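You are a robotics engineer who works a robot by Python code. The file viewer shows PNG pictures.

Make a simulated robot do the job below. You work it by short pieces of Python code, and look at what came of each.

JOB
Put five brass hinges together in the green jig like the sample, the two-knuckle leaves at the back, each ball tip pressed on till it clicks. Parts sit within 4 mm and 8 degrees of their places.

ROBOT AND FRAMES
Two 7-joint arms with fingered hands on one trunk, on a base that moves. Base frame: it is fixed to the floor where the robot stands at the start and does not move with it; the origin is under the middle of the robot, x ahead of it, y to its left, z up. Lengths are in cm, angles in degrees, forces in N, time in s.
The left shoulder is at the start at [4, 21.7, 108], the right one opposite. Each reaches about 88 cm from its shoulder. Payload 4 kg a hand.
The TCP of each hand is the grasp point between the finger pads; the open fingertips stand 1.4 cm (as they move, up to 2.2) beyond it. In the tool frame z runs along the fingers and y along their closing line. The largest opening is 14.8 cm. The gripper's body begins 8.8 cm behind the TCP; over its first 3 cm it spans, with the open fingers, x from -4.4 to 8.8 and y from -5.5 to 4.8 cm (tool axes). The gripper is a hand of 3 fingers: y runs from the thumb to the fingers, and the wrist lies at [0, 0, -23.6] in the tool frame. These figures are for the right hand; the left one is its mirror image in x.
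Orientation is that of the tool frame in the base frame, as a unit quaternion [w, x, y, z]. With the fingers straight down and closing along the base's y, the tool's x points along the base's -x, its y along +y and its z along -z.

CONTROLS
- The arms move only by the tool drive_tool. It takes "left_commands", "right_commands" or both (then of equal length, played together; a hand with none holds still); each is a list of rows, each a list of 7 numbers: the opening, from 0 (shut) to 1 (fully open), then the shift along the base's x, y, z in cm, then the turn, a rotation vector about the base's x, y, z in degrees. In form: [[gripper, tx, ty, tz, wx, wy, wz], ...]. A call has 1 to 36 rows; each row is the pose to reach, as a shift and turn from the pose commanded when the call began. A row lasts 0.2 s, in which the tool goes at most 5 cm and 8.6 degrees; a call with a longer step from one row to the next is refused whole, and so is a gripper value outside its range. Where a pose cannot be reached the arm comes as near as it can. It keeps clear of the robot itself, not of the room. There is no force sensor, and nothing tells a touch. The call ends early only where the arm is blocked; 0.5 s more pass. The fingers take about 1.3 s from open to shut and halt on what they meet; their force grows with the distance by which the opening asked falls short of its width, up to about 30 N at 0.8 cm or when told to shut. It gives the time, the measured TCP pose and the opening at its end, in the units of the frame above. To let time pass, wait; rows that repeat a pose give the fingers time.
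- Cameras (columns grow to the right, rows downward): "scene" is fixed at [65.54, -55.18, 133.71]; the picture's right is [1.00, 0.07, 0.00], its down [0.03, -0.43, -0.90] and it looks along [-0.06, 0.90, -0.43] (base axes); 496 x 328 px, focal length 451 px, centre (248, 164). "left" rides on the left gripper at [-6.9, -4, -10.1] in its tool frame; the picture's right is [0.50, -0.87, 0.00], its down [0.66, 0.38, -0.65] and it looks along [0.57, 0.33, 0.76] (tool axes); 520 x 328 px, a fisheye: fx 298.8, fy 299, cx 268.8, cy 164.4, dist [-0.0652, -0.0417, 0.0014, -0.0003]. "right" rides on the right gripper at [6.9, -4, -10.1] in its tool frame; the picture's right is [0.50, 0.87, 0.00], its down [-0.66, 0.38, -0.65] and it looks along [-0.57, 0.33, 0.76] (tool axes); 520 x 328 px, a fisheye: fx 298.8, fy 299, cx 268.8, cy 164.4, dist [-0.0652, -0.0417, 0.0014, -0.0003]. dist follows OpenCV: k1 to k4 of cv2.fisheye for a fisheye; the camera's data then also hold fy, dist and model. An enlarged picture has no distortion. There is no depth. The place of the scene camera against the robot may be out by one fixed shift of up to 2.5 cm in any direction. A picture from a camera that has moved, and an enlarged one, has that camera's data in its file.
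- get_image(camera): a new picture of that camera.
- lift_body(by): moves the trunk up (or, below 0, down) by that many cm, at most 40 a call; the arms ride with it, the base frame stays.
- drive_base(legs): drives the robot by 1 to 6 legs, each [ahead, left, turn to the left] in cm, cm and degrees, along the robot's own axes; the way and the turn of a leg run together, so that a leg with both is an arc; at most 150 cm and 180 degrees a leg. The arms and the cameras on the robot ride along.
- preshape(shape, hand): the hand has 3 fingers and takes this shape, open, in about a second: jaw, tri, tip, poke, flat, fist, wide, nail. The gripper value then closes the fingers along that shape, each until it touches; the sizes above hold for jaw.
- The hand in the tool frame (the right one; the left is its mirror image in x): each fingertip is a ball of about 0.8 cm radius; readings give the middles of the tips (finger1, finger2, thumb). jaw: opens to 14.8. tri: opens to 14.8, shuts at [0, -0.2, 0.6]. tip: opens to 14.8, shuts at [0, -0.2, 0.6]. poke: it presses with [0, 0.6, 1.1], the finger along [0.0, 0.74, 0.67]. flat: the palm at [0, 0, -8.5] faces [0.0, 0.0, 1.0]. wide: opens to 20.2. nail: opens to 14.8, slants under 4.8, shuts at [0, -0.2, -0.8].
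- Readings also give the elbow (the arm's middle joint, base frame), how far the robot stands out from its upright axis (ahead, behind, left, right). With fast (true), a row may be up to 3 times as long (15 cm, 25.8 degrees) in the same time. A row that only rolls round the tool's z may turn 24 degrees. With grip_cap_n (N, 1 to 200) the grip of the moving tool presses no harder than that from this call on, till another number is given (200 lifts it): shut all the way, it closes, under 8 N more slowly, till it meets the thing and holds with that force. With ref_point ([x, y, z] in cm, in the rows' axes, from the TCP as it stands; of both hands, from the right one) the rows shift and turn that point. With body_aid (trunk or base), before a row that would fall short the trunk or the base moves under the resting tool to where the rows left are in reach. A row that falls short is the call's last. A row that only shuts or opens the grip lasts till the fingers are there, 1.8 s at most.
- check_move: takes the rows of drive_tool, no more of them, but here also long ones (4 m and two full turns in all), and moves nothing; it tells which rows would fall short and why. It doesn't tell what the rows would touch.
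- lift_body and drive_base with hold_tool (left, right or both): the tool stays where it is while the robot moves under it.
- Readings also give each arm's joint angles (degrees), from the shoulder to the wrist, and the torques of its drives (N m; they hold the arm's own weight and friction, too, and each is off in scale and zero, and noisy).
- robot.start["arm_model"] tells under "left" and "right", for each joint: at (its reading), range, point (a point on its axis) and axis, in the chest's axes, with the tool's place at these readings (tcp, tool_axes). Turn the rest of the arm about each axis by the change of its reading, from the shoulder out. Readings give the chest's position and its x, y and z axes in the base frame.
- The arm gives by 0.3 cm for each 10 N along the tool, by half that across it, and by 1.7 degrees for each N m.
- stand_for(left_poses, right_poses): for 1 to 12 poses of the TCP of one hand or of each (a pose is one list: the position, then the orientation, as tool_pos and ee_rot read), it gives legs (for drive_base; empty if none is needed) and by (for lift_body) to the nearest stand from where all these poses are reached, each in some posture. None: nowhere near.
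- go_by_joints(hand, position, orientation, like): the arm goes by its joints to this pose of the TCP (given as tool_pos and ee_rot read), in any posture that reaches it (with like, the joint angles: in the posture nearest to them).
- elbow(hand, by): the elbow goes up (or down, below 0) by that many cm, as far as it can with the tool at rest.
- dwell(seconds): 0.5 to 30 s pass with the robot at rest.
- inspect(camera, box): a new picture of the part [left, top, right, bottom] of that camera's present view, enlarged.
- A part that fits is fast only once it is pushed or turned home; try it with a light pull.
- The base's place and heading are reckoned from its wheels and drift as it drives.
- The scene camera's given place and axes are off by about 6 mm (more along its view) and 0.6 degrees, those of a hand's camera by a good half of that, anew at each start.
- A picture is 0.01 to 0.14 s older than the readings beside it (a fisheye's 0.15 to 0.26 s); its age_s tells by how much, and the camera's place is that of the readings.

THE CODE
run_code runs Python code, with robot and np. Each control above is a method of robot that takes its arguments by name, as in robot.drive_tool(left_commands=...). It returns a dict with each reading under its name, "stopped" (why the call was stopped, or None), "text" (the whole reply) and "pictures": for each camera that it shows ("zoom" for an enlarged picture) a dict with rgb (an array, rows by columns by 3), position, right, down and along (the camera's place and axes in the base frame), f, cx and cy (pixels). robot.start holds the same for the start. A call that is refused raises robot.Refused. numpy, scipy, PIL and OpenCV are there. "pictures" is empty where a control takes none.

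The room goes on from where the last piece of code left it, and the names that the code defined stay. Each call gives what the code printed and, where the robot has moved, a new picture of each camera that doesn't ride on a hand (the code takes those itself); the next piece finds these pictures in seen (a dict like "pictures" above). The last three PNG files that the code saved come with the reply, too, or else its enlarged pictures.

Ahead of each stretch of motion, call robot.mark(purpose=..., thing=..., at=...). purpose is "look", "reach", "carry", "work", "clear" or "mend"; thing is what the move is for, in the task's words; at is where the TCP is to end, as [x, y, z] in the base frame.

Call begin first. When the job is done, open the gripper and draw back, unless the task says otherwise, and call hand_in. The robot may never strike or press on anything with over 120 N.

Request:
begin()

```text
The code runs in /workdir/runs/start0.
time: 0.0
left_tool_pos: [37.36, 25.53, 114.52]
left_ee_rot: [-0.001, 0.0, 1.0, -0.002]
left_grip_width: 14.81
left_shape: jaw
left_fingertips: [[-7.1, 4.07, 0.63], [7.11, 4.15, 0.58], [0.03, -8.2, 0.59]]
left_joint angles: [134.2, 48.0, -92.4, 104.1, -109.5, 144.1, -84.4]
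left_joint torques: [11.66, -4.59, 5.38, -2.63, -0.06, -0.03, 0.05]
left_elbow: [23.21, 47.02, 126.51]
right_tool_pos: [37.91, -5.53, 112.8]
right_ee_rot: [-0.002, 0.001, 1.0, -0.001]
right_grip_width: 14.77
right_shape: jaw
right_fingertips: [[7.1, 4.1, 0.62], [-7.1, 4.12, 0.65], [-0.01, -8.18, 0.62]]
right_joint angles: [120.2, 20.0, -75.2, 99.0, -108.9, 138.0, 125.8]
right_joint torques: [13.32, 0.05, 5.74, -3.22, -0.06, 0.06, 0.12]
right_elbow: [34.16, -31.45, 126.56]
trunk travel left (down, up): [-25.0, 25.6]
robot x, y, heading: [-0.1, 0.31, -0.0]
stands out: [46.9, 27.6, 53.7, 37.9]
chest position: [0.49, 0.16, 107.95]
chest axes: [[1.0, 0.0, -0.004], [0.0, 1.0, -0.0009], [0.004, 0.0009, 1.0]]
at 0 s; pictures: scene
```

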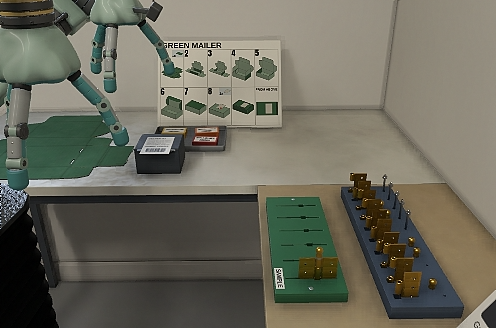

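```python
from PIL import Image
import json
print(robot.start.keys())
print({k:(v if k!='rgb' else None) for k,v in robot.start['pictures']['scene'].items()})
print(robot.start['arm_model'])
def save(p,name,scale=1):
    im=Image.fromarray(p['rgb'])
    if scale!=1: im=im.resize((int(im.width*scale),int(im.height*scale)),Image.LANCZOS)
    im.save(name)
r=robot.inspect(camera='scene',box=[255,160,480,328]); print(r['text']); z=r['pictures']['zoom']; print(z['rgb'].shape); save(z,'a.png',2)
r=robot.inspect(camera='scene',box=[265,235,355,310]); save(r['pictures']['zoom'],'b.png',2)
r=robot.inspect(camera='scene',box=[360,235,460,320]); save(r['pictures']['zoom'],'c.png',2)
```

```text
dict_keys(['stopped', 'text', 'time', 'left_tool_pos', 'left_ee_rot', 'left_grip_width', 'left_shape', 'left_fingertips', 'left_joint angles', 'left_joint torques', 'left_elbow', 'right_tool_pos', 'right_ee_rot', 'right_grip_width', 'right_shape', 'right_fingertips', 'right_joint angles', 'right_joint torques', 'right_elbow', 'trunk travel left (down, up)', 'robot x, y, heading', 'stands out', 'chest position', 'chest axes', 'pictures', 'arm_model'])
{'position': array([ 65.54, -55.18, 133.71]), 'right': array([0.9975, 0.0705, 0.    ]), 'down': array([ 0.0304, -0.4308, -0.9019]), 'along': array([-0.0636,  0.8997, -0.4319]), 'f': 450.6, 'cx': 248.0, 'cy': 164.0, 'age_s': 0.069, 'rgb': None}
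{'left': {'at': [134.23, 48.03, -92.45, 104.13, -109.52, 144.15, -84.44], 'range': [[-66.0, 170.0], [-23.0, 147.0], [-147.0, 147.0], [2.0, 144.0], [-164.0, 164.0], [-164.0, 164.0], [-172.0, 172.0]], 'point': [[3.57, 14.54, 0.11], [3.57, 21.56, 0.12], [8.8, 29.7, 5.26], [22.69, 46.68, 18.72], [28.29, 40.98, 23.64], [36.34, 25.31, 30.44], [36.38, 25.32, 24.94]], 'axis': [[0.0, -1.0, -0.0009], [-0.7003, -0.0007, 0.7138], [-0.4774, -0.743, -0.4691], [0.6771, 0.0292, -0.7353], [-0.4266, 0.8298, -0.3598], [0.0801, 0.8615, 0.5015], [-0.0069, -0.0009, 1.0]], 'slides': [False, False, False, False, False, False, False], 'tcp': [36.51, 25.33, 6.87], 'tool_axes': [[-1.0, -0.0003, -0.0069], [-0.0003, 1.0, 0.0009], [0.0069, 0.0009, -1.0]]}, 'right': {'at': [120.24, 20.03, -75.24, 99.01, -108.94, 138.04, 125.77], 'range': [[-66.0, 170.0], [-23.0, 147.0], [-147.0, 147.0], [2.0, 144.0], [-164.0, 164.0], [-164.0, 164.0], [-172.0, 172.0]], 'point': [[3.57, -14.74, 0.08], [3.57, -21.76, 0.08], [12.44, -25.51, 5.29], [33.62, -31.55, 18.63], [36.34, -23.7, 22.97], [36.86, -5.74, 28.81], [36.9, -5.73, 23.31]], 'axis': [[0.0, -1.0, -0.0009], [0.507, 0.0008, -0.8619], [0.8098, -0.343, 0.476], [-0.5655, -0.2402, 0.789], [0.0276, 0.9506, 0.3091], [-0.5023, 0.704, -0.502], [0.006, 0.0017, -1.0]], 'slides': [False, False, False, False, False, False, False], 'tcp': [37.0, -5.7, 5.25], 'tool_axes': [[-1.0, 0.0011, -0.006], [0.0011, 1.0, 0.0017], [0.006, 0.0017, -1.0]]}}
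1.95 times; it has an f, cx and cy of its own
(328, 496, 3)
at 0 s; pictures: a.png, b.png, c.png
```

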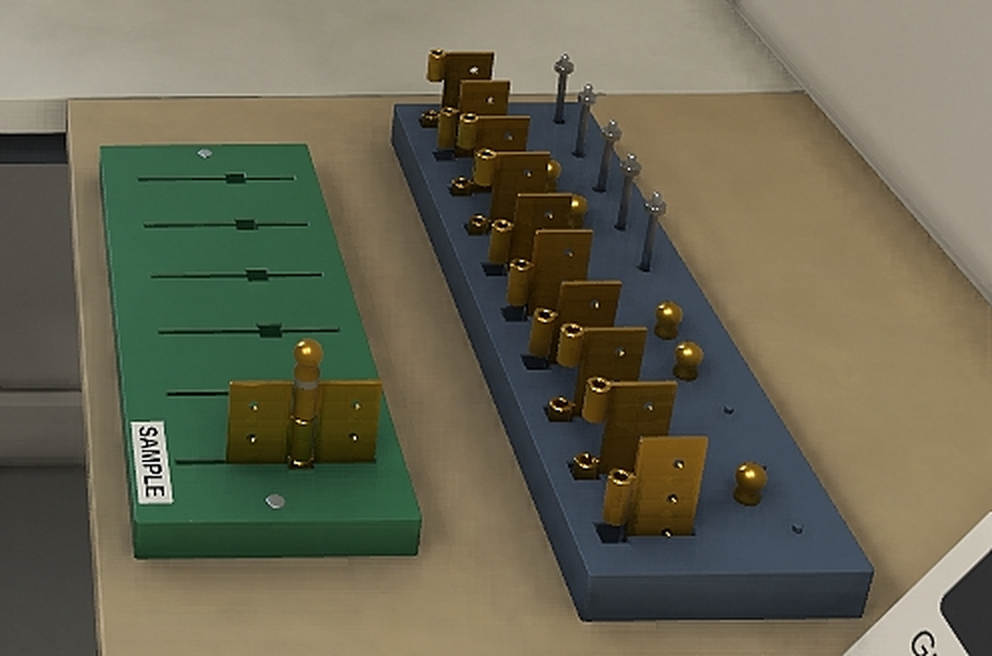

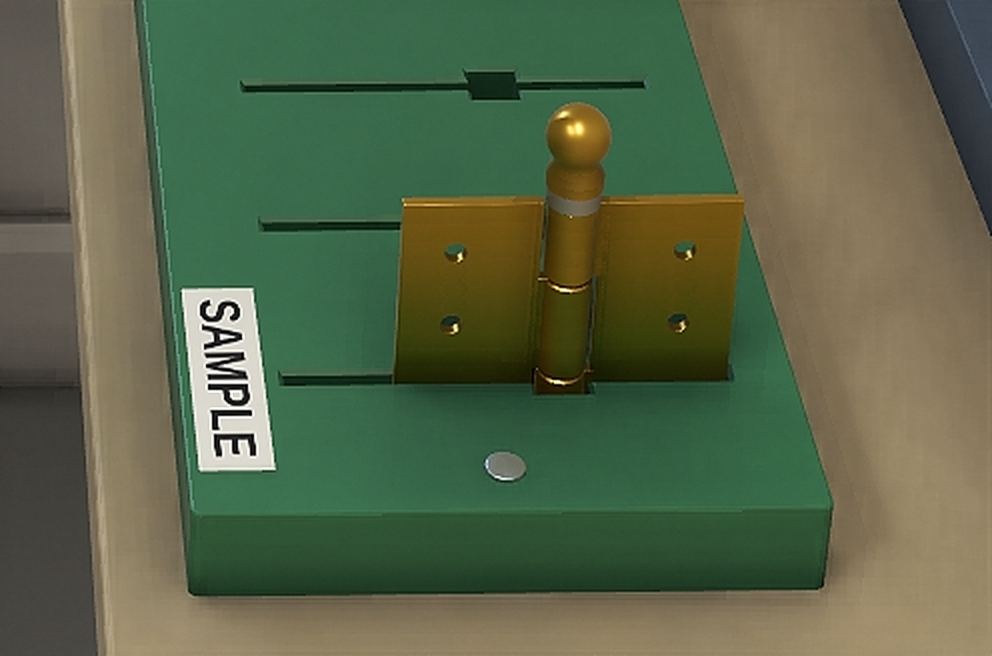

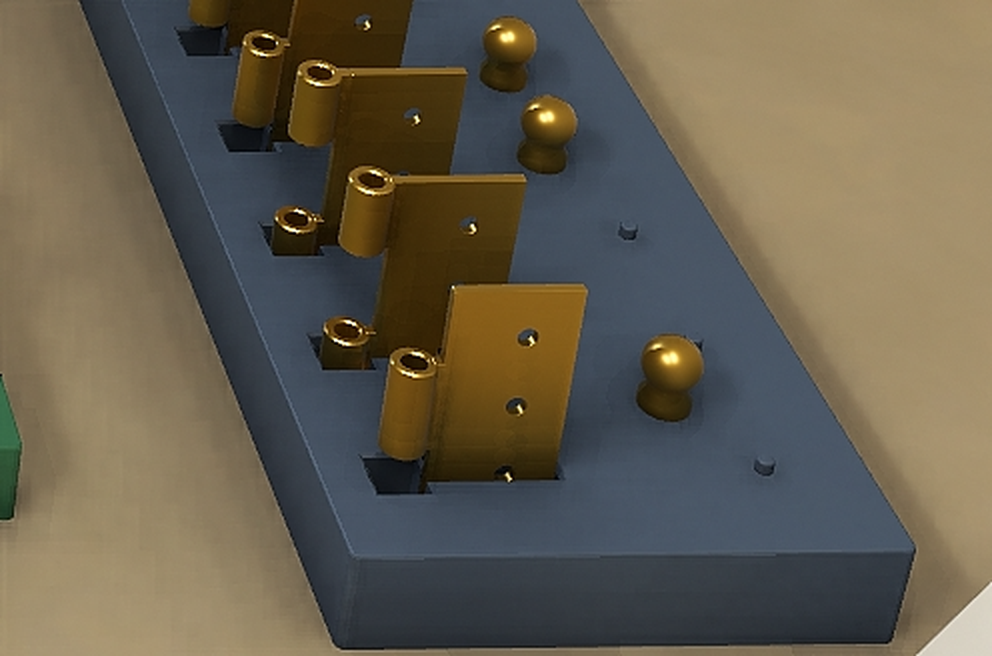

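```python
r=robot.inspect(camera='scene',box=[335,165,418,220]); save(r['pictures']['zoom'],'a.png',2)
r=robot.inspect(camera='scene',box=[350,195,433,250]); save(r['pictures']['zoom'],'b.png',2)
r=robot.inspect(camera='scene',box=[258,190,341,245]); save(r['pictures']['zoom'],'c.png',2)
```

```text
at 0 s; pictures: a.png, b.png, c.png
```

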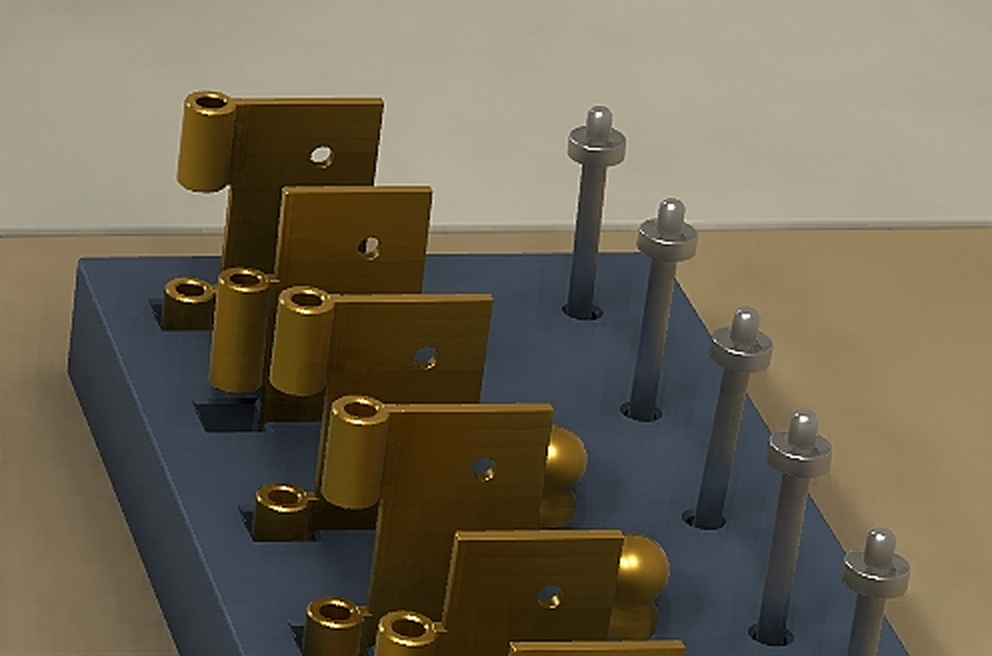

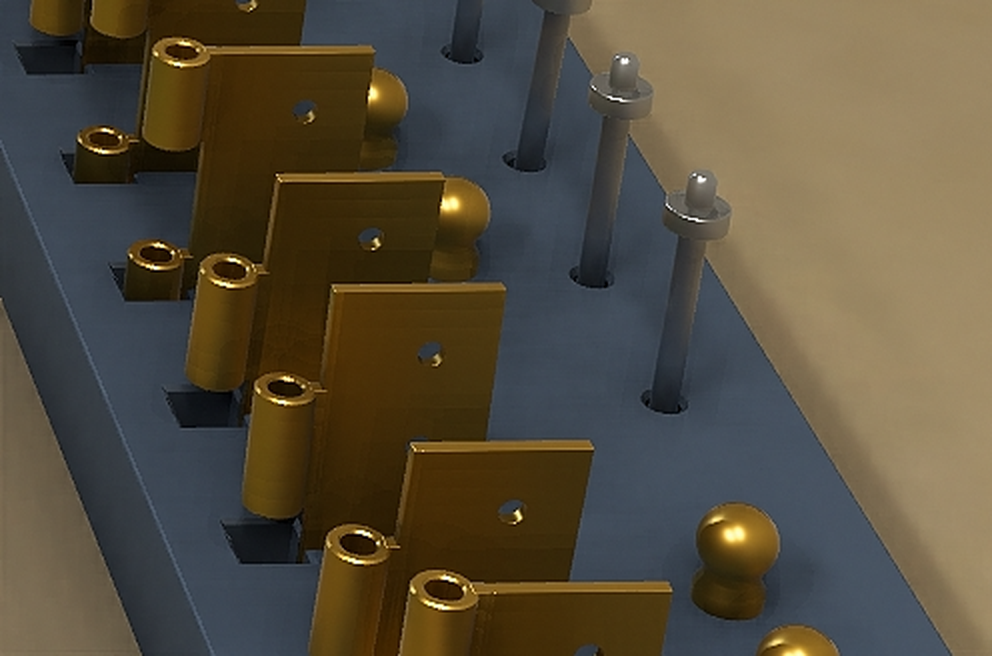

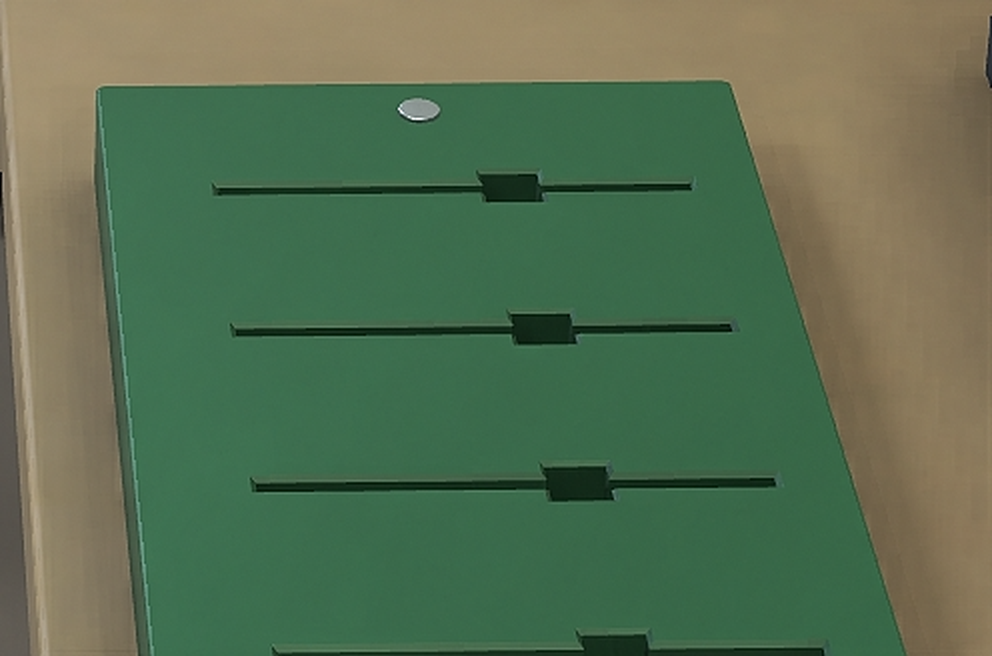

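```python
r=robot.get_image(camera='right'); print(r['text']); save(r['pictures']['right'],'a.png',2); print({k:v for k,v in r['pictures']['right'].items() if k!='rgb'})
r=robot.get_image(camera='left'); save(r['pictures']['left'],'b.png',2)
r=robot.get_image(camera='scene'); save(r['pictures']['scene'],'c.png',2)
```

```text
taken
{'position': array([ 30.98,  -9.43, 122.96]), 'right': array([-0.4994,  0.8664,  0.001 ]), 'down': array([0.6561, 0.3774, 0.6536]), 'along': array([ 0.5658,  0.327 , -0.7569]), 'f': 298.8, 'cx': 268.8, 'cy': 164.4, 'fy': 299.0, 'dist': array([-0.0652, -0.0417,  0.0014, -0.0003]), 'model': 'fisheye', 'age_s': 0.187}
at 0 s; pictures: a.png, b.png, c.png
```

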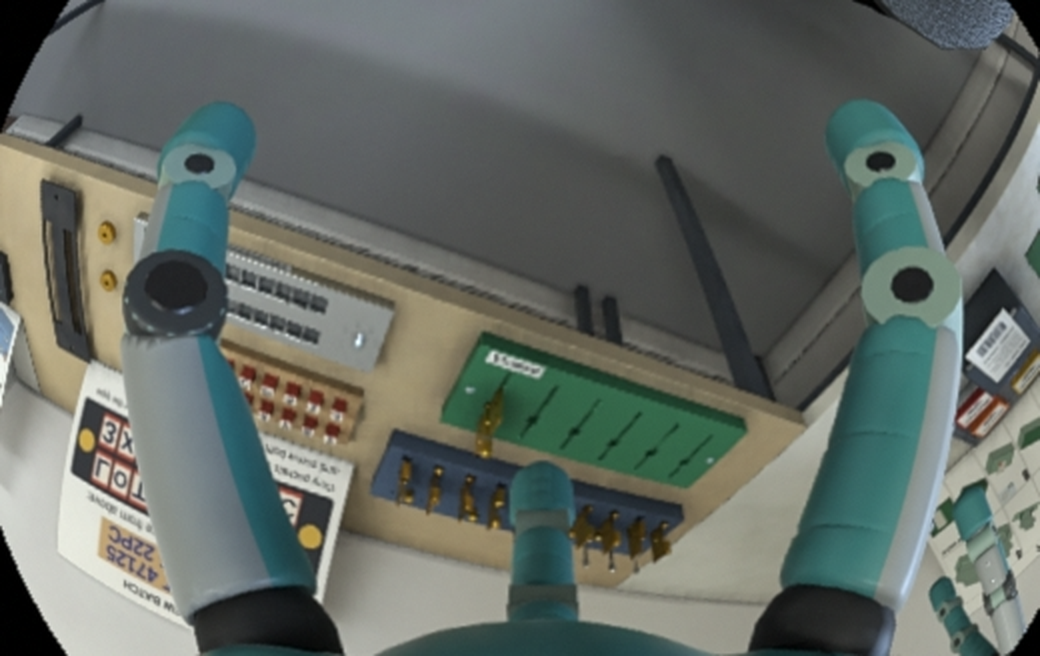

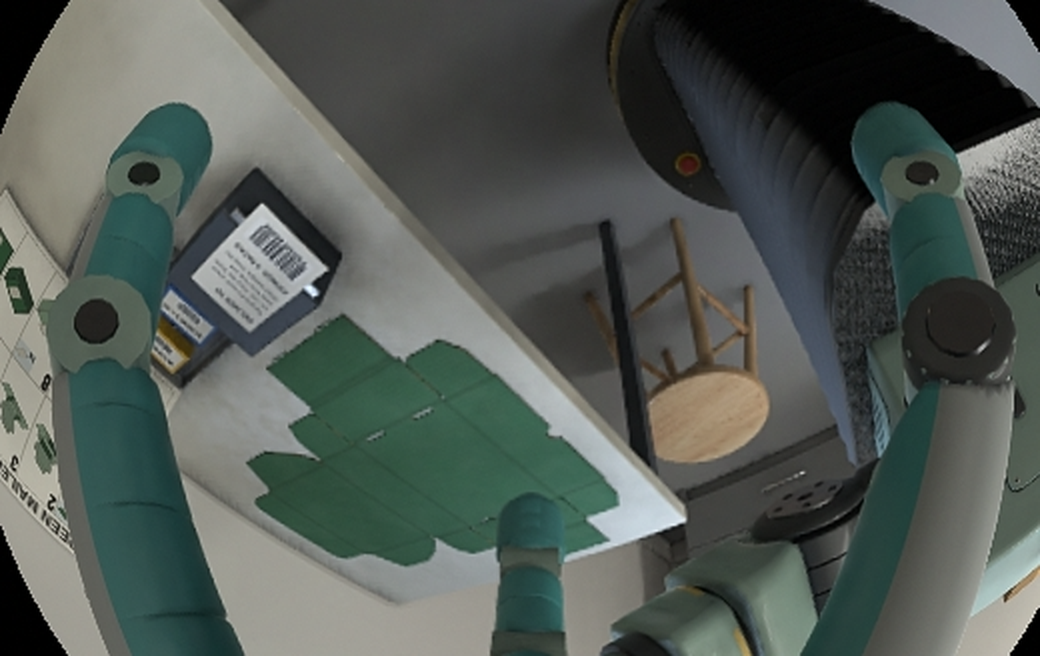

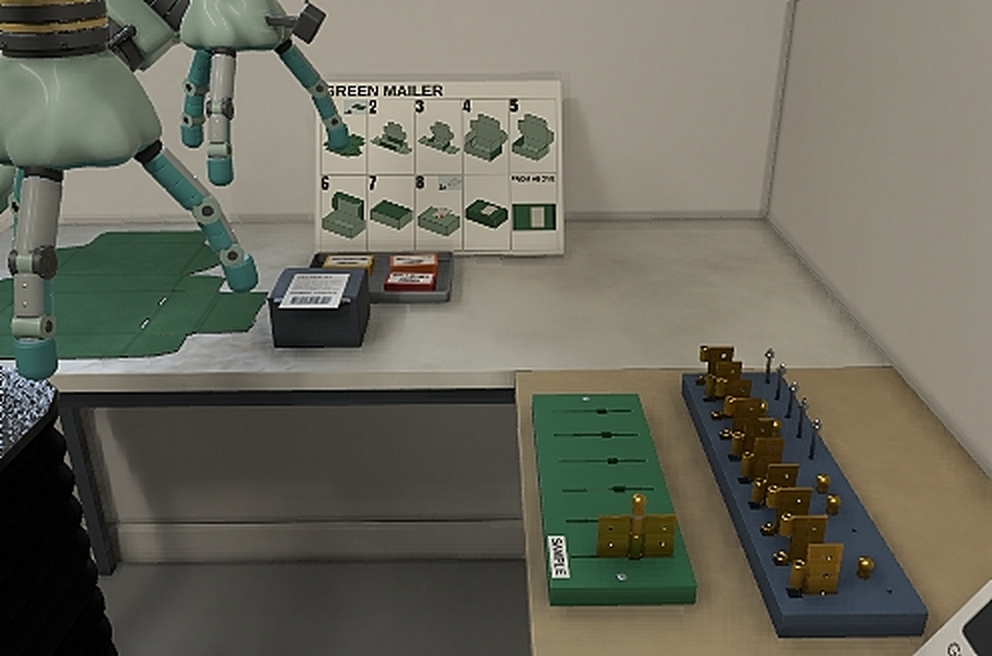

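```python
import pickle,cv2
from scipy.spatial.transform import Rotation as Rot
from scipy.optimize import least_squares
PICS={}
def zoom(cam,box,name,fn=None,scale=2):
    r=robot.inspect(camera=cam,box=box); p=r['pictures']['zoom']; PICS[name]=p
    if fn: save(p,fn,scale)
    return p
def ray(p,u,v):
    x=(u-p['cx'])/p['f']; y=(v-p['cy'])/p.get('fy',p['f'])
    if p.get('model')=='fisheye':
        xy=cv2.fisheye.undistortPoints(np.array([[[x,y]]],float),np.eye(3),np.array(p['dist'],float))[0,0]; x,y=xy
    d=p['right']*x+p['down']*y+p['along']
    return np.array(p['position'],float),d/np.linalg.norm(d)
def proj(p,X):
    X=np.atleast_2d(X)-p['position']
    c=np.stack([X@p['right'],X@p['down'],X@p['along']],-1)
    x=c[:,0]/c[:,2];y=c[:,1]/c[:,2]
    if p.get('model')=='fisheye':
        rr=np.hypot(x,y);th=np.arctan(rr);k=p['dist']
        td=th*(1+k[0]*th**2+k[1]*th**4+k[2]*th**6+k[3]*th**8)
        s=td/np.maximum(rr,1e-9);x=x*s;y=y*s
    return np.stack([x*p['f']+p['cx'],y*p.get('fy',p['f'])+p['cy']],-1)
def onz(p,u,v,z):
    o,d=ray(p,u,v); return o+d*(z-o[2])/d[2]
def tri(rays):
    A=np.zeros((3,3));b=np.zeros(3)
    for o,d in rays:
        M=np.eye(3)-np.outer(d,d);A+=M;b+=M@o
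    X=np.linalg.solve(A,b)
    return X,[float(np.linalg.norm(np.cross(X-o,d))) for o,d in rays]
p=zoom('right',[210,150,390,270],'r0a','a.png'); print({k:v for k,v in p.items() if k!='rgb'},p['rgb'].shape)
p=zoom('right',[175,195,355,310],'r0b','b.png')
p=zoom('scene',[255,160,480,328],'s0','c.png'); print({k:v for k,v in p.items() if k!='rgb'})
```

```text
{'position': array([ 30.98,  -9.43, 122.96]), 'right': array([-0.4994,  0.8664,  0.001 ]), 'down': array([0.6561, 0.3774, 0.6536]), 'along': array([ 0.5658,  0.327 , -0.7569]), 'f': 771.0, 'cx': 162.5, 'cy': 124.2, 'age_s': 0.187} (520, 520, 3)
{'position': array([ 65.54, -55.18, 133.71]), 'right': array([0.9975, 0.0705, 0.    ]), 'down': array([ 0.0304, -0.4308, -0.9019]), 'along': array([-0.0636,  0.8997, -0.4319]), 'f': 879.7, 'cx': 14.7, 'cy': 7.8, 'age_s': 0.069}
at 0 s; pictures: a.png, b.png, c.png
```

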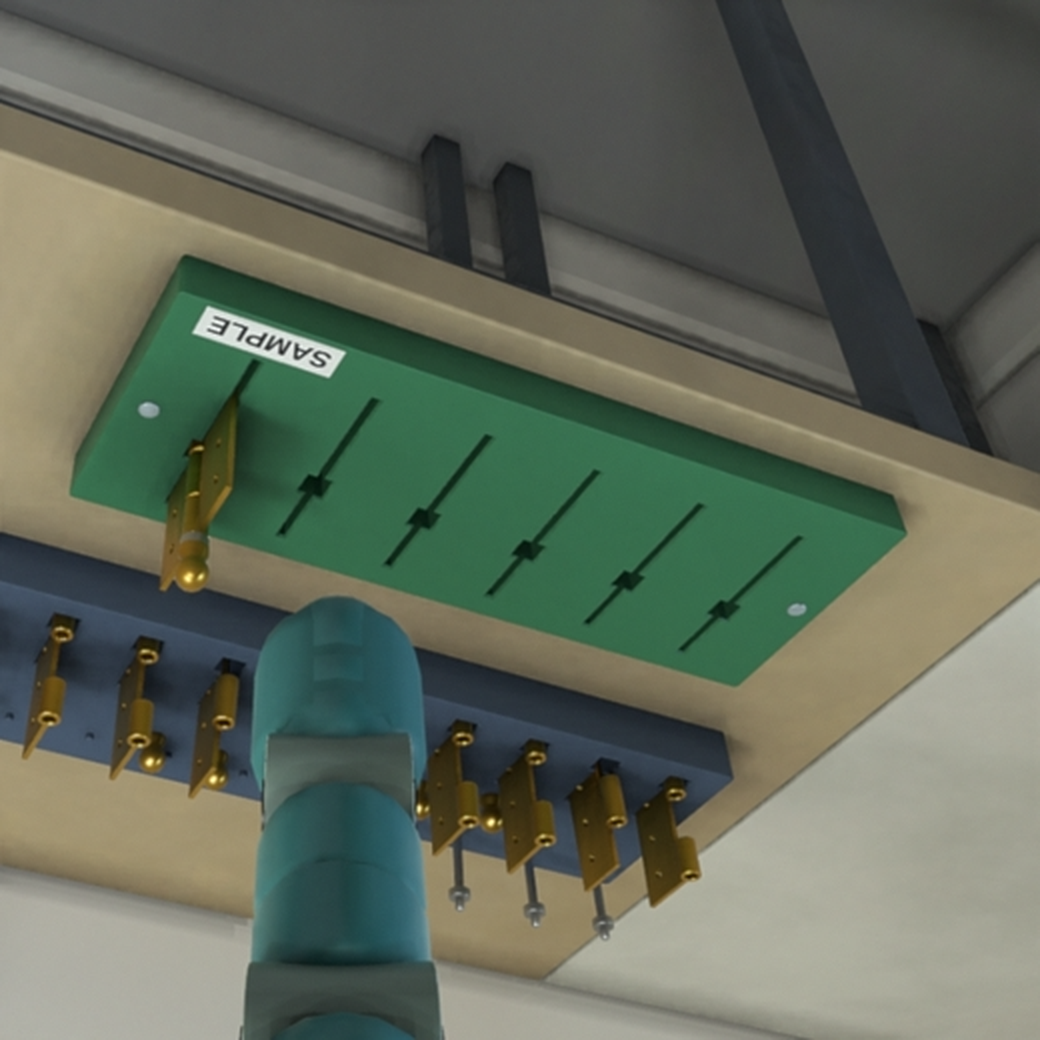

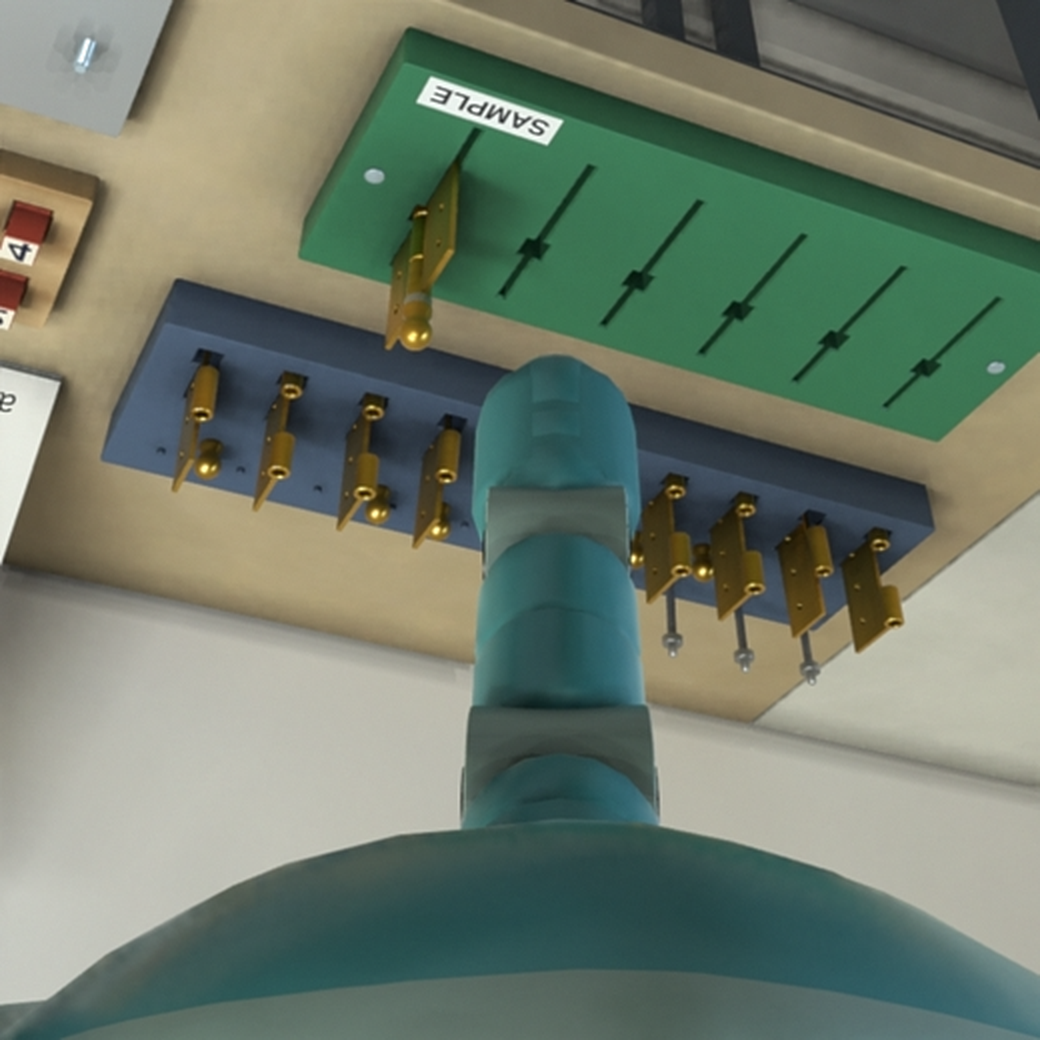

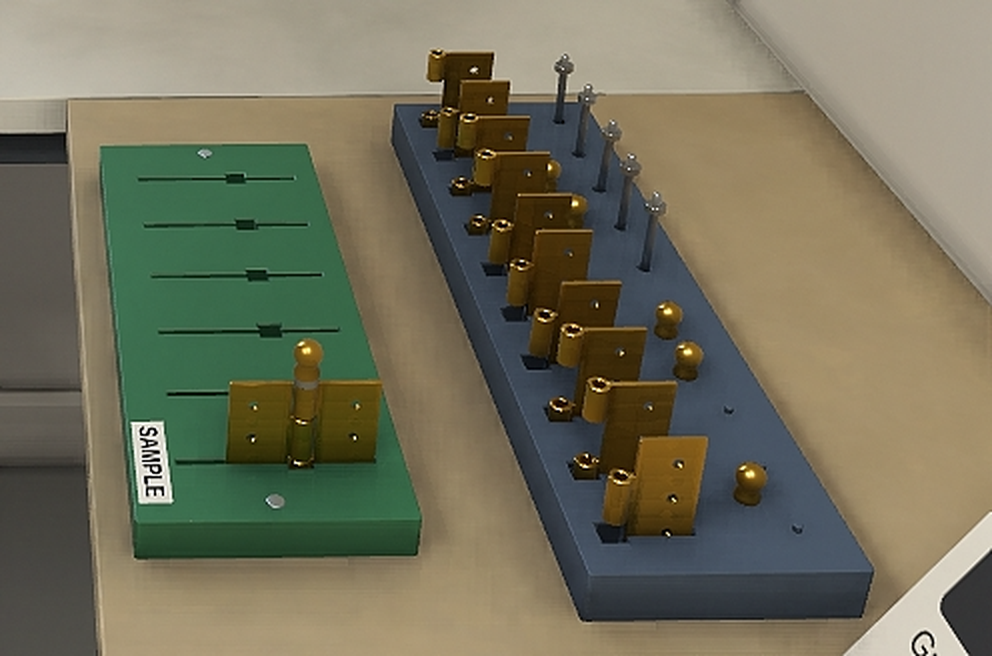

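```python
a=PICS['r0a'];b=PICS['r0b'];s=PICS['s0']
pts={'screwN':((a,148.5,410),(s,275,501)),'screwF':((a,797,609.5),(s,205,153.5)),
'ballS':((a,191,574),(s,309,353)),
'p5':((a,724,609),(s,236,178.5)),'p4':((a,628,580),(s,246,224.5)),'p3':((a,528,550),(s,257,275)),'p2':((a,424,518),(s,270,330.5)),
'jigFR':((a,737,686),(s,307,144.5)),'jigFL':((a,906,533),(s,100,146)),'jigNR':((a,70,495),(s,421,519)),'jigNL':((a,180,291),(s,135,522)),
'pin5top':((a,605,938),(s,565,55)),'pin4top':((a,535,924),(s,588,85)),'pin3top':((a,460,908),(s,612,120)),
'ball0':((b,207,464),(s,751,477)),'trayNL':((b,166,323),(s,588,574)),'trayNR':((b,102,459),(s,873,572)),'trayFL':((b,934,527),(s,394,104)),
'k0':((b,201,413),(s,620,477)),'k9':((b,894,623),(s,437,54))}
for k,v in pts.items():
    X,e=tri([ray(p,u/2,w/2) for p,u,w in v]); print(k,X.round(2),np.round(e,2))
```

```text
screwN [72.28  6.36 81.29] [0.48 0.48]
screwF [69.74 37.09 81.11] [0.48 0.48]
ballS [73.55  9.28 87.19] [0.49 0.49]
p5 [71.49 34.43 80.99] [0.44 0.44]
p4 [71.88 29.37 81.04] [0.45 0.45]
p3 [72.27 24.32 81.1 ] [0.46 0.46]
p2 [72.71 19.34 81.09] [0.45 0.45]
jigFR [75.93 38.88 80.94] [0.46 0.46]
jigFL [63.43 37.63 81.03] [0.45 0.45]
jigNR [78.57  5.8  81.18] [0.5 0.5]
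jigNL [66.17  4.68 81.17] [0.46 0.46]
pin5top [91.15 41.61 86.16] [0.42 0.42]
pin4top [91.67 37.65 86.2 ] [0.4 0.4]
pin3top [92.1  33.44 86.22] [0.4 0.4]
ball0 [92.79  7.53 82.86] [0.45 0.45]
trayNL [84.89  2.27 81.77] [0.49 0.49]
trayNR [96.77  3.39 81.64] [0.5 0.5]
trayFL [81.53 43.07 81.6 ] [0.38 0.38]
k0 [86.4   5.04 84.61] [0.48 0.48]
k9 [83.41 40.79 86.43] [0.48 0.48]
at 0 s; pictures: none, as the robot has not moved
```

```python
sc=robot.start['pictures']['scene']
for n,(u,v) in {'tblcornerFL':(67,100),'tblcornerFR':(805,92),'tblL':(100,640),'wallR':(990,305)}.items(): print(n,onz(s,u/2,v/2,79.2).round(1))
for n,(u,v) in {'lt_front':(60,373),'lt_corner':(766,218),'lt_front2':(515,373),'box':(272,346),'box2':(362,346),'sign':(565,254)}.items(): print(n,onz(sc,u/2,v/2,79.2).round(1))
L=robot.get_image(camera='left')['pictures']['left']; Rr=robot.get_image(camera='right')['pictures']['right']
for n,(u,v) in {'edge':(215,0),'corner':(686,520),'back':(395,603)}.items(): print('L',n,onz(L,u/2,v/2,79.2).round(1))
for n,(u,v) in {'stool':(708,412)}.items(): print('L',n,onz(L,u/2,v/2,45).round(1))
for n,(u,v) in {'leg':(605,224),'stoolleg':(677,220),'stoolleg2':(749,287),'base':(610,70),'base2':(650,165),'base3':(735,210)}.items(): print('L',n,onz(L,u/2,v/2,0).round(1),onz(L,u/2,v/2,20).round(1))
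for n,(u,v) in {'edge':(808,410),'edge2':(400,275),'edge3':(10,135)}.items(): print('R',n,onz(Rr,u/2,v/2,79.2).round(1))
for n,(u,v) in {'leg':(663,158),'leg2':(582,288),'leg3':(80,118)}.items(): print('R',n,onz(Rr,u/2,v/2,0).round(1))
def Rtool(yaw): return Rot.from_euler('z',yaw,degrees=True)*Rot.from_quat([0,1,0,0])
def q_of(R): x,y,z,w=R.as_quat(); return [w,x,y,z]
def R_of(q): return Rot.from_quat([q[1],q[2],q[3],q[0]])
poses=[[*p,*q_of(Rtool(y))] for p,y in [((88.5,5,86),5),((85.5,41,86),5),((88.5,5,86),185),((85.5,37,86),185),((68,34,86),5),((68,34,86),185),((70,14,86),5),((70,14,86),185),((93,7.5,83),5),((91,41.6,86),5)]]
print(robot.stand_for(left_poses=poses)['text'])
print(robot.stand_for(right_poses=poses)['text'])
```

```text
tblcornerFL [60.9 45.8 79.2]
tblcornerFR [109.2  50.4  79.2]
tblL [64.6 -0.8 79.2]
wallR [111.2  26.3  79.2]
lt_front [ 3.3 41.3 79.2]
lt_corner [104.8 109.7  79.2]
lt_front2 [60.8 45.4 79.2]
box [27.9 50.7 79.2]
box2 [39.9 51.5 79.2]
sign [67.1 88.1 79.2]
L edge [55.6 46.4 79.2]
L corner [-34.3  40.8  79.2]
L back [-39.3 103.5  79.2]
L stool [-53.   36.5  45. ]
L leg [-28.   44.5   0. ] [-16.4  40.8  20. ]
L stoolleg [-35.5  28.2   0. ] [-22.7  27.1  20. ]
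L stoolleg2 [-64.8  17.8   0. ] [-47.2  18.4  20. ]
L base [ 6.6 25.6  0. ] [12.6 24.9 20. ]
L base2 [-18.6  28.    0. ] [-8.5 26.9 20. ]
L base3 [-39.7  13.6   0. ] [-26.2  14.9  20. ]
R edge [58.5 44.8 79.2]
R edge2 [64.3 -4.7 79.2]
R edge3 [ 68.8 -63.2  79.2]
R leg [64.2 42.8  0. ]
R leg2 [105.2  46.7   0. ]
R leg3 [ 119.2 -110.2    0. ]
legs: [[37.5, 0.0, 0.0]]
by: 0.0
legs: [[30.0, 22.5, 0.0], [0.0, 0.0, 60.0]]
by: -20.0
at 0 s; pictures: scene
```

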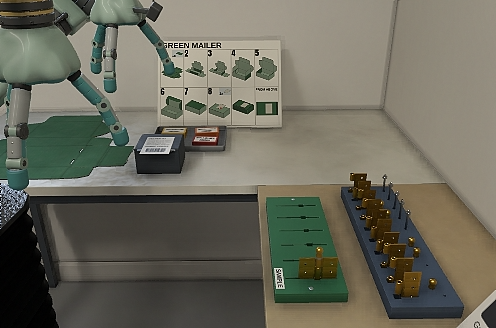

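```python
AM=robot.start['arm_model']
def fk(hand,q):
    m=AM[hand]; R=np.eye(3); t=np.zeros(3); pts=[]
    for i in range(7):
        a=np.array(m['axis'][i]);a/=np.linalg.norm(a); p=np.array(m['point'][i])
        pts.append(R@p+t)
        Ri=Rot.from_rotvec(a*np.radians(q[i]-m['at'][i])).as_matrix()
        t=t+R@(p-Ri@p); R=R@Ri
    return R@np.array(m['tcp'])+t, R@np.array(m['tool_axes']).T, np.array(pts)
def ik(hand,chest,pos,R,q0,w=0.02):
    lo=np.array(AM[hand]['range'])[:,0];hi=np.array(AM[hand]['range'])[:,1]
    def f(q):
        p,Rm,_=fk(hand,q)
        return np.r_[(p+chest-pos)*3,(Rot.from_matrix(Rm)*R.inv()).as_rotvec()*100,w*(q-q0)*np.array([1,1,1,1,1,1,0.1])]
    r=least_squares(f,np.clip(q0,lo+1,hi-1),bounds=(lo,hi))
    return r.x,np.linalg.norm(r.fun[:6]),fk(hand,r.x)[2][3]+chest
q0=np.array(AM['left']['at'])
for bx,by,bz in [(35,0,108),(35,0,118)]:
    print(bx,by,bz)
    ch=np.array([bx+0.5,by,bz])
    for p in [(88.5,5,86),(85.5,41,86),(68,34,86),(70,14,86),(93,7.5,83),(91,41.6,86),(85,22,96)]:
        q,e,el=ik('left',ch,np.array(p),Rtool(5),q0); print(p,q.round(0),round(e,2),el.round(0))
for u,v in [(52,328),(28,205),(35,250)]:
    o,d=ray(sc,u,v); print([(o+d*(y-o[1])/d[1]).round(1) for y in (-10,0,10)])
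print(fk('left',q0+np.array([0,0,0,0,0,0,10]))[1].round(2))
```

```text
35 0 108
(88.5, 5, 86) [  93.   17.  -92.   84. -121.  108.  -53.] 0.02 [ 75.  29. 110.]
(85.5, 41, 86) [  98.   60. -100.   89. -119.  106.  -90.] 0.02 [ 60.  52. 111.]
(68, 34, 86) [ 106.   75. -106.  134. -120.  106.  -60.] 0.02 [ 51.  56. 111.]
(70, 14, 86) [  94.   38.  -92.  134. -121.  107.  -24.] 0.02 [ 69.  42. 110.]
(93, 7.5, 83) [  90.   16.  -94.   72. -122.  105.  -62.] 0.03 [ 75.  29. 108.]
(91, 41.6, 86) [  96.   52.  -98.   72. -119.  106.  -99.] 0.02 [ 64.  48. 110.]
(85, 22, 96) [ 106.   41.  -93.   98. -117.  118.  -68.] 0.01 [ 67.  43. 116.]
35 0 118
(88.5, 5, 86) [  83.   16.  -95.   82. -126.   99.  -49.] 0.02 [ 75.  29. 114.]
(85.5, 41, 86) [  86.   59. -100.   87. -119.   91.  -83.] 0.02 [ 60.  51. 116.]
(68, 34, 86) [  92.   73. -112.  132. -129.   89.  -51.] 0.03 [ 52.  56. 117.]
(70, 14, 86) [  83.   38. -100.  131. -135.  100.  -21.] 0.02 [ 69.  42. 114.]
(93, 7.5, 83) [  80.   15.  -95.   68. -125.   95.  -60.] 0.03 [ 75.  28. 112.]
(91, 41.6, 86) [  84.   51.  -97.   70. -118.   94.  -93.] 0.03 [ 64.  48. 115.]
(85, 22, 96) [  95.   43.  -95.  101. -121.  107.  -60.] 0.02 [ 68.  44. 120.]
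[array([ 34.7, -10. ,  85.5]), array([27.9, -0. , 74.8]), array([21. , 10. , 64.1])]
[array([ 35.6, -10. , 105.6]), array([28.9,  0. , 99.4]), array([22.3, 10. , 93.2])]
[array([ 35. , -10. ,  98.9]), array([28.3,  0. , 91.2]), array([21.5, 10. , 83.5])]
[[-0.98 -0.17  0.01]
 [-0.17  0.98  0.  ]
 [-0.01 -0.   -1.  ]]
at 0 s; pictures: none, as the robot has not moved
```

```python
import time
p0=np.array(robot.start['left_tool_pos'])
for bx in (33,):
    rows=[]
    for p,y in [((86,41,95),5),((85.5,41,86),5),((73,34,86),5),((85.5,37,86),95),((85.5,37,86),175),((68,34,86),90),((68,34,86),5),((88.5,5,86),90),((88.5,5,86),178),((70,14,86),90),((70,14,86),5),((93,7.5,83),5),((91,41.6,86),5)]:
        d=np.array(p)-[bx,0,0]-p0
        rows.append([0.2,*d,0,0,y])
    print(robot.check_move(left_commands=rows[:8])['text'])
    print(robot.check_move(left_commands=rows[8:][::-1])['text'])
print(robot.check_move(right_commands=[[1,-8,-16,0,0,0,0],[1,-19,-32,0,0,0,0]])['text'])
```

```text
every row is in reach
left fingertips at the last pose, as now bent (base frame): [[51.3, 12.0, 85.4], [51.3, -2.2, 85.4], [63.6, 4.9, 85.4]]
every row is in reach
left fingertips at the last pose, as now bent (base frame): [[48.2, 1.1, 85.4], [62.4, 0.6, 85.4], [55.7, 13.1, 85.4]]
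right hand would fall short: row 2 (row 2: joint 1, 6 at its end (1 is at the shoulder); short by 2.2 cm and 0.0 degrees; another posture of the arm reaches the last pose; with body_aid the robot looks for a place from which the rows are in reach)
right fingertips at the last pose, as now bent (base frame): [[11.7, -33.5, 112.3], [25.9, -33.5, 112.3], [18.8, -45.8, 112.3]]
at 0 s; pictures: scene
```

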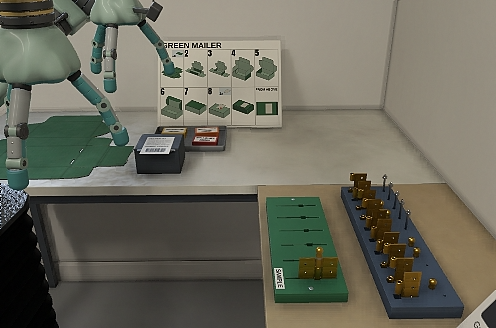

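```python
for d in [(-16,-33,-10),(-14,-33,-12),(-17,-36,-14)]:
    print(d,robot.check_move(right_commands=[[1,d[0]/2,d[1]/2,d[2]/2,0,0,0],[1,*d,0,0,0]])['text'].split('\n')[0])
robot.mark(purpose='reach',thing='hinge parts in the blue tray',at=[70.4,25.5,114.5])
r=robot.drive_base(legs=[[33,0,0]]); print(r['text']); LAST=r
p=robot.get_image(camera='left')['pictures']['left']; PICS['L1']=p; save(p,'a.png',2)
p=robot.get_image(camera='right')['pictures']['right']; PICS['R1']=p; save(p,'b.png',2)
```

```text
(-16, -33, -10) every row is in reach
(-14, -33, -12) every row is in reach
(-17, -36, -14) every row is in reach
time: 2.4
left_tool_pos: [70.57, 25.75, 114.35]
left_ee_rot: [-0.002, 0.0, 1.0, -0.002]
left_grip_width: 14.81
left_shape: jaw
left_fingertips: [[-7.1, 4.07, 0.63], [7.11, 4.15, 0.58], [0.03, -8.2, 0.59]]
left_joint angles: [134.4, 48.2, -92.2, 104.5, -109.3, 144.3, -84.2]
left_joint torques: [11.99, -4.15, 5.57, -2.34, -0.02, 0.01, 0.04]
left_elbow: [56.28, 47.09, 126.45]
right_tool_pos: [71.22, -5.24, 112.86]
right_ee_rot: [-0.003, 0.0, 1.0, -0.001]
right_grip_width: 14.77
right_shape: jaw
right_fingertips: [[7.1, 4.1, 0.62], [-7.1, 4.12, 0.65], [-0.01, -8.18, 0.62]]
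right_joint angles: [120.4, 20.0, -75.1, 99.3, -108.8, 138.2, 126.0]
right_joint torques: [13.72, 0.63, 5.88, -2.82, -0.03, 0.12, 0.13]
right_elbow: [67.21, -31.13, 126.42]
trunk travel left (down, up): [-25.0, 25.6]
robot x, y, heading: [33.45, 0.01, 0.3]
stands out: [47.0, 27.6, 53.8, 37.9]
chest position: [33.97, 0.18, 107.93]
chest axes: [[1.0, 0.0019, -0.0073], [-0.0019, 1.0, -0.0009], [0.0073, 0.0009, 1.0]]
at 2 s; pictures: scene, a.png, b.png
```

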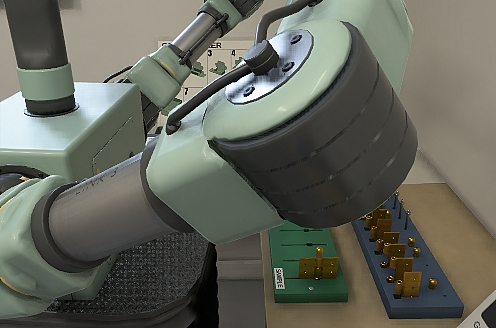

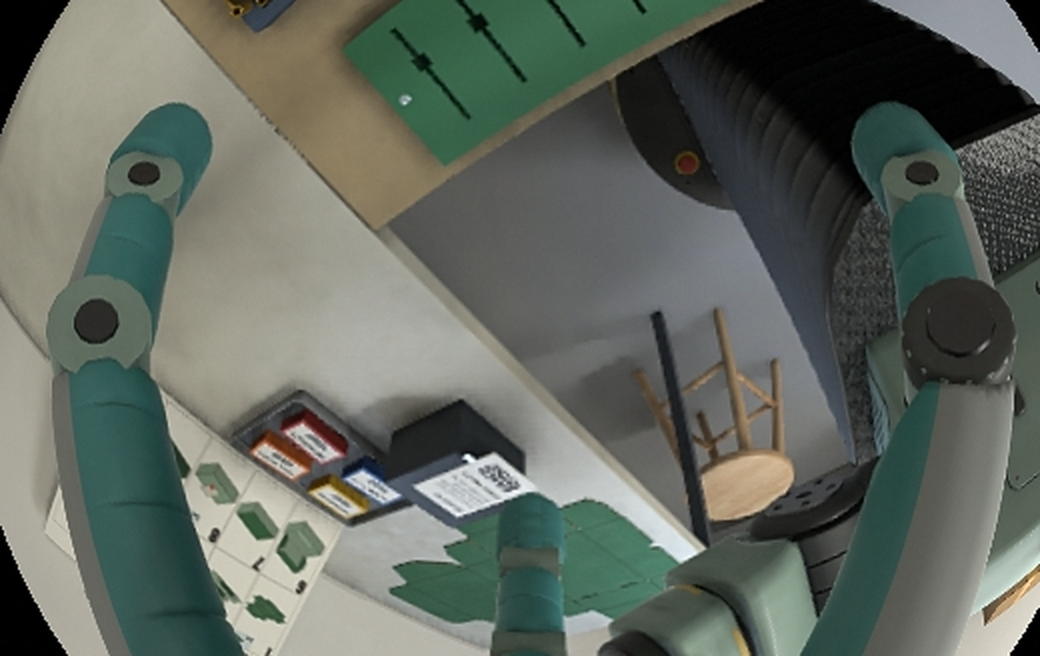

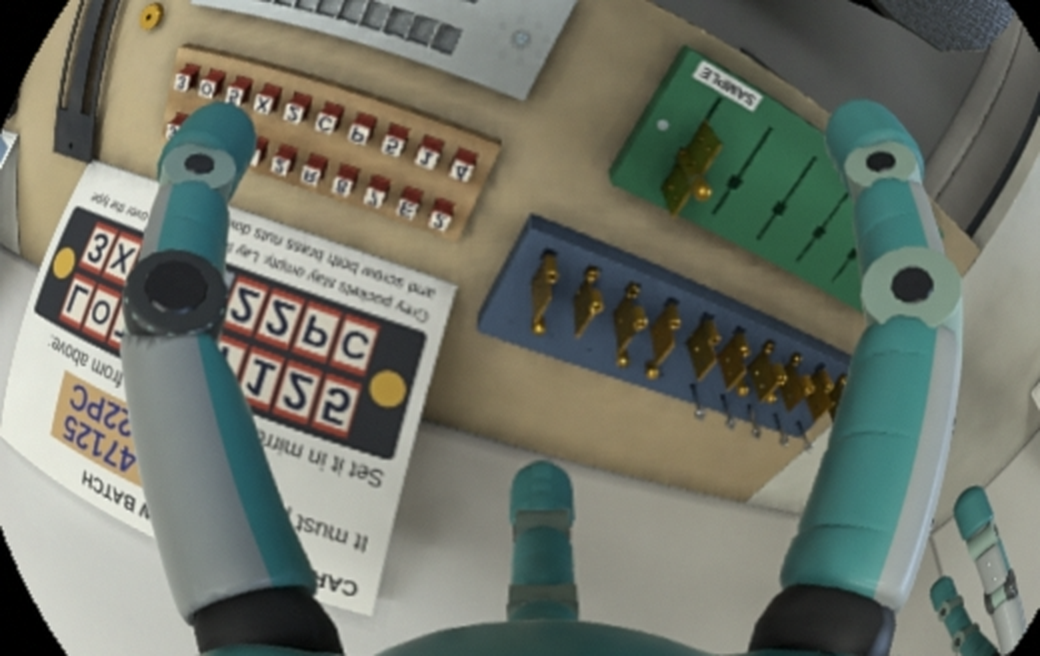

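```python
R1=PICS['R1']
for n,(a0,a1) in {'sign_bot':((354,463),(456,287)),'sign_top':((315,640),(373,614))}.items():
    print(n,tri([ray(Rr,a0[0]/2,a0[1]/2),ray(R1,a1[0]/2,a1[1]/2)]))
print(onz(R1,228,143.5,79.2), onz(R1,45,82,79.2))
o,d=ray(R1,373/2,614/2); print([(o+d*(x-o[0])/d[0]).round(1) for x in (95,100,105,110)])
p=zoom('right',[230,95,350,215],'r1a','a.png')
p=zoom('right',[325,130,435,240],'r1b','b.png')
p=zoom('left',[160,0,280,90],'l1a','c.png')
qr=np.array(LAST['right_joint angles']); ch=np.array(LAST['chest position'])
for t in np.linspace(0,1,5):
    qr,e,el=ik('right',ch,np.array(LAST['right_tool_pos'])+t*np.array([-17,-34,-13]),Rtool(0),qr); print(qr.round(),e.round(2),el.round())
```

```text
sign_bot (array([96.85631937,  0.6976326 , 78.2738591 ]), [0.166303888062977, 0.16630388806297908])
sign_top (array([135.51940212,   6.71979895,  95.00838254]), [1.941864732893277, 1.9418647328932719])
[96.20909495  0.66065524 79.2       ] [100.57528999 -41.94834147  79.2       ]
[array([ 95. ,  -1.8, 111.6]), array([100. ,  -0.6, 109.7]), array([105. ,   0.6, 107.8]), array([110. ,   1.8, 106. ])]
[ 120.   20.  -76.   98. -109.  138.  126.] 0.0 [ 68. -31. 126.]
[ 116.   34.  -71.  117. -106.  138.  130.] 0.01 [ 66. -40. 123.]
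[ 114.   51.  -69.  130. -103.  138.  127.] 0.01 [ 60. -48. 119.]
[ 115.   70.  -70.  139. -106.  143.  111.] 0.01 [ 51. -55. 115.]
[ 112.   91.  -70.  140. -123.  157.   79.] 0.02 [ 39. -58. 110.]
at 2 s; pictures: a.png, b.png, c.png
```

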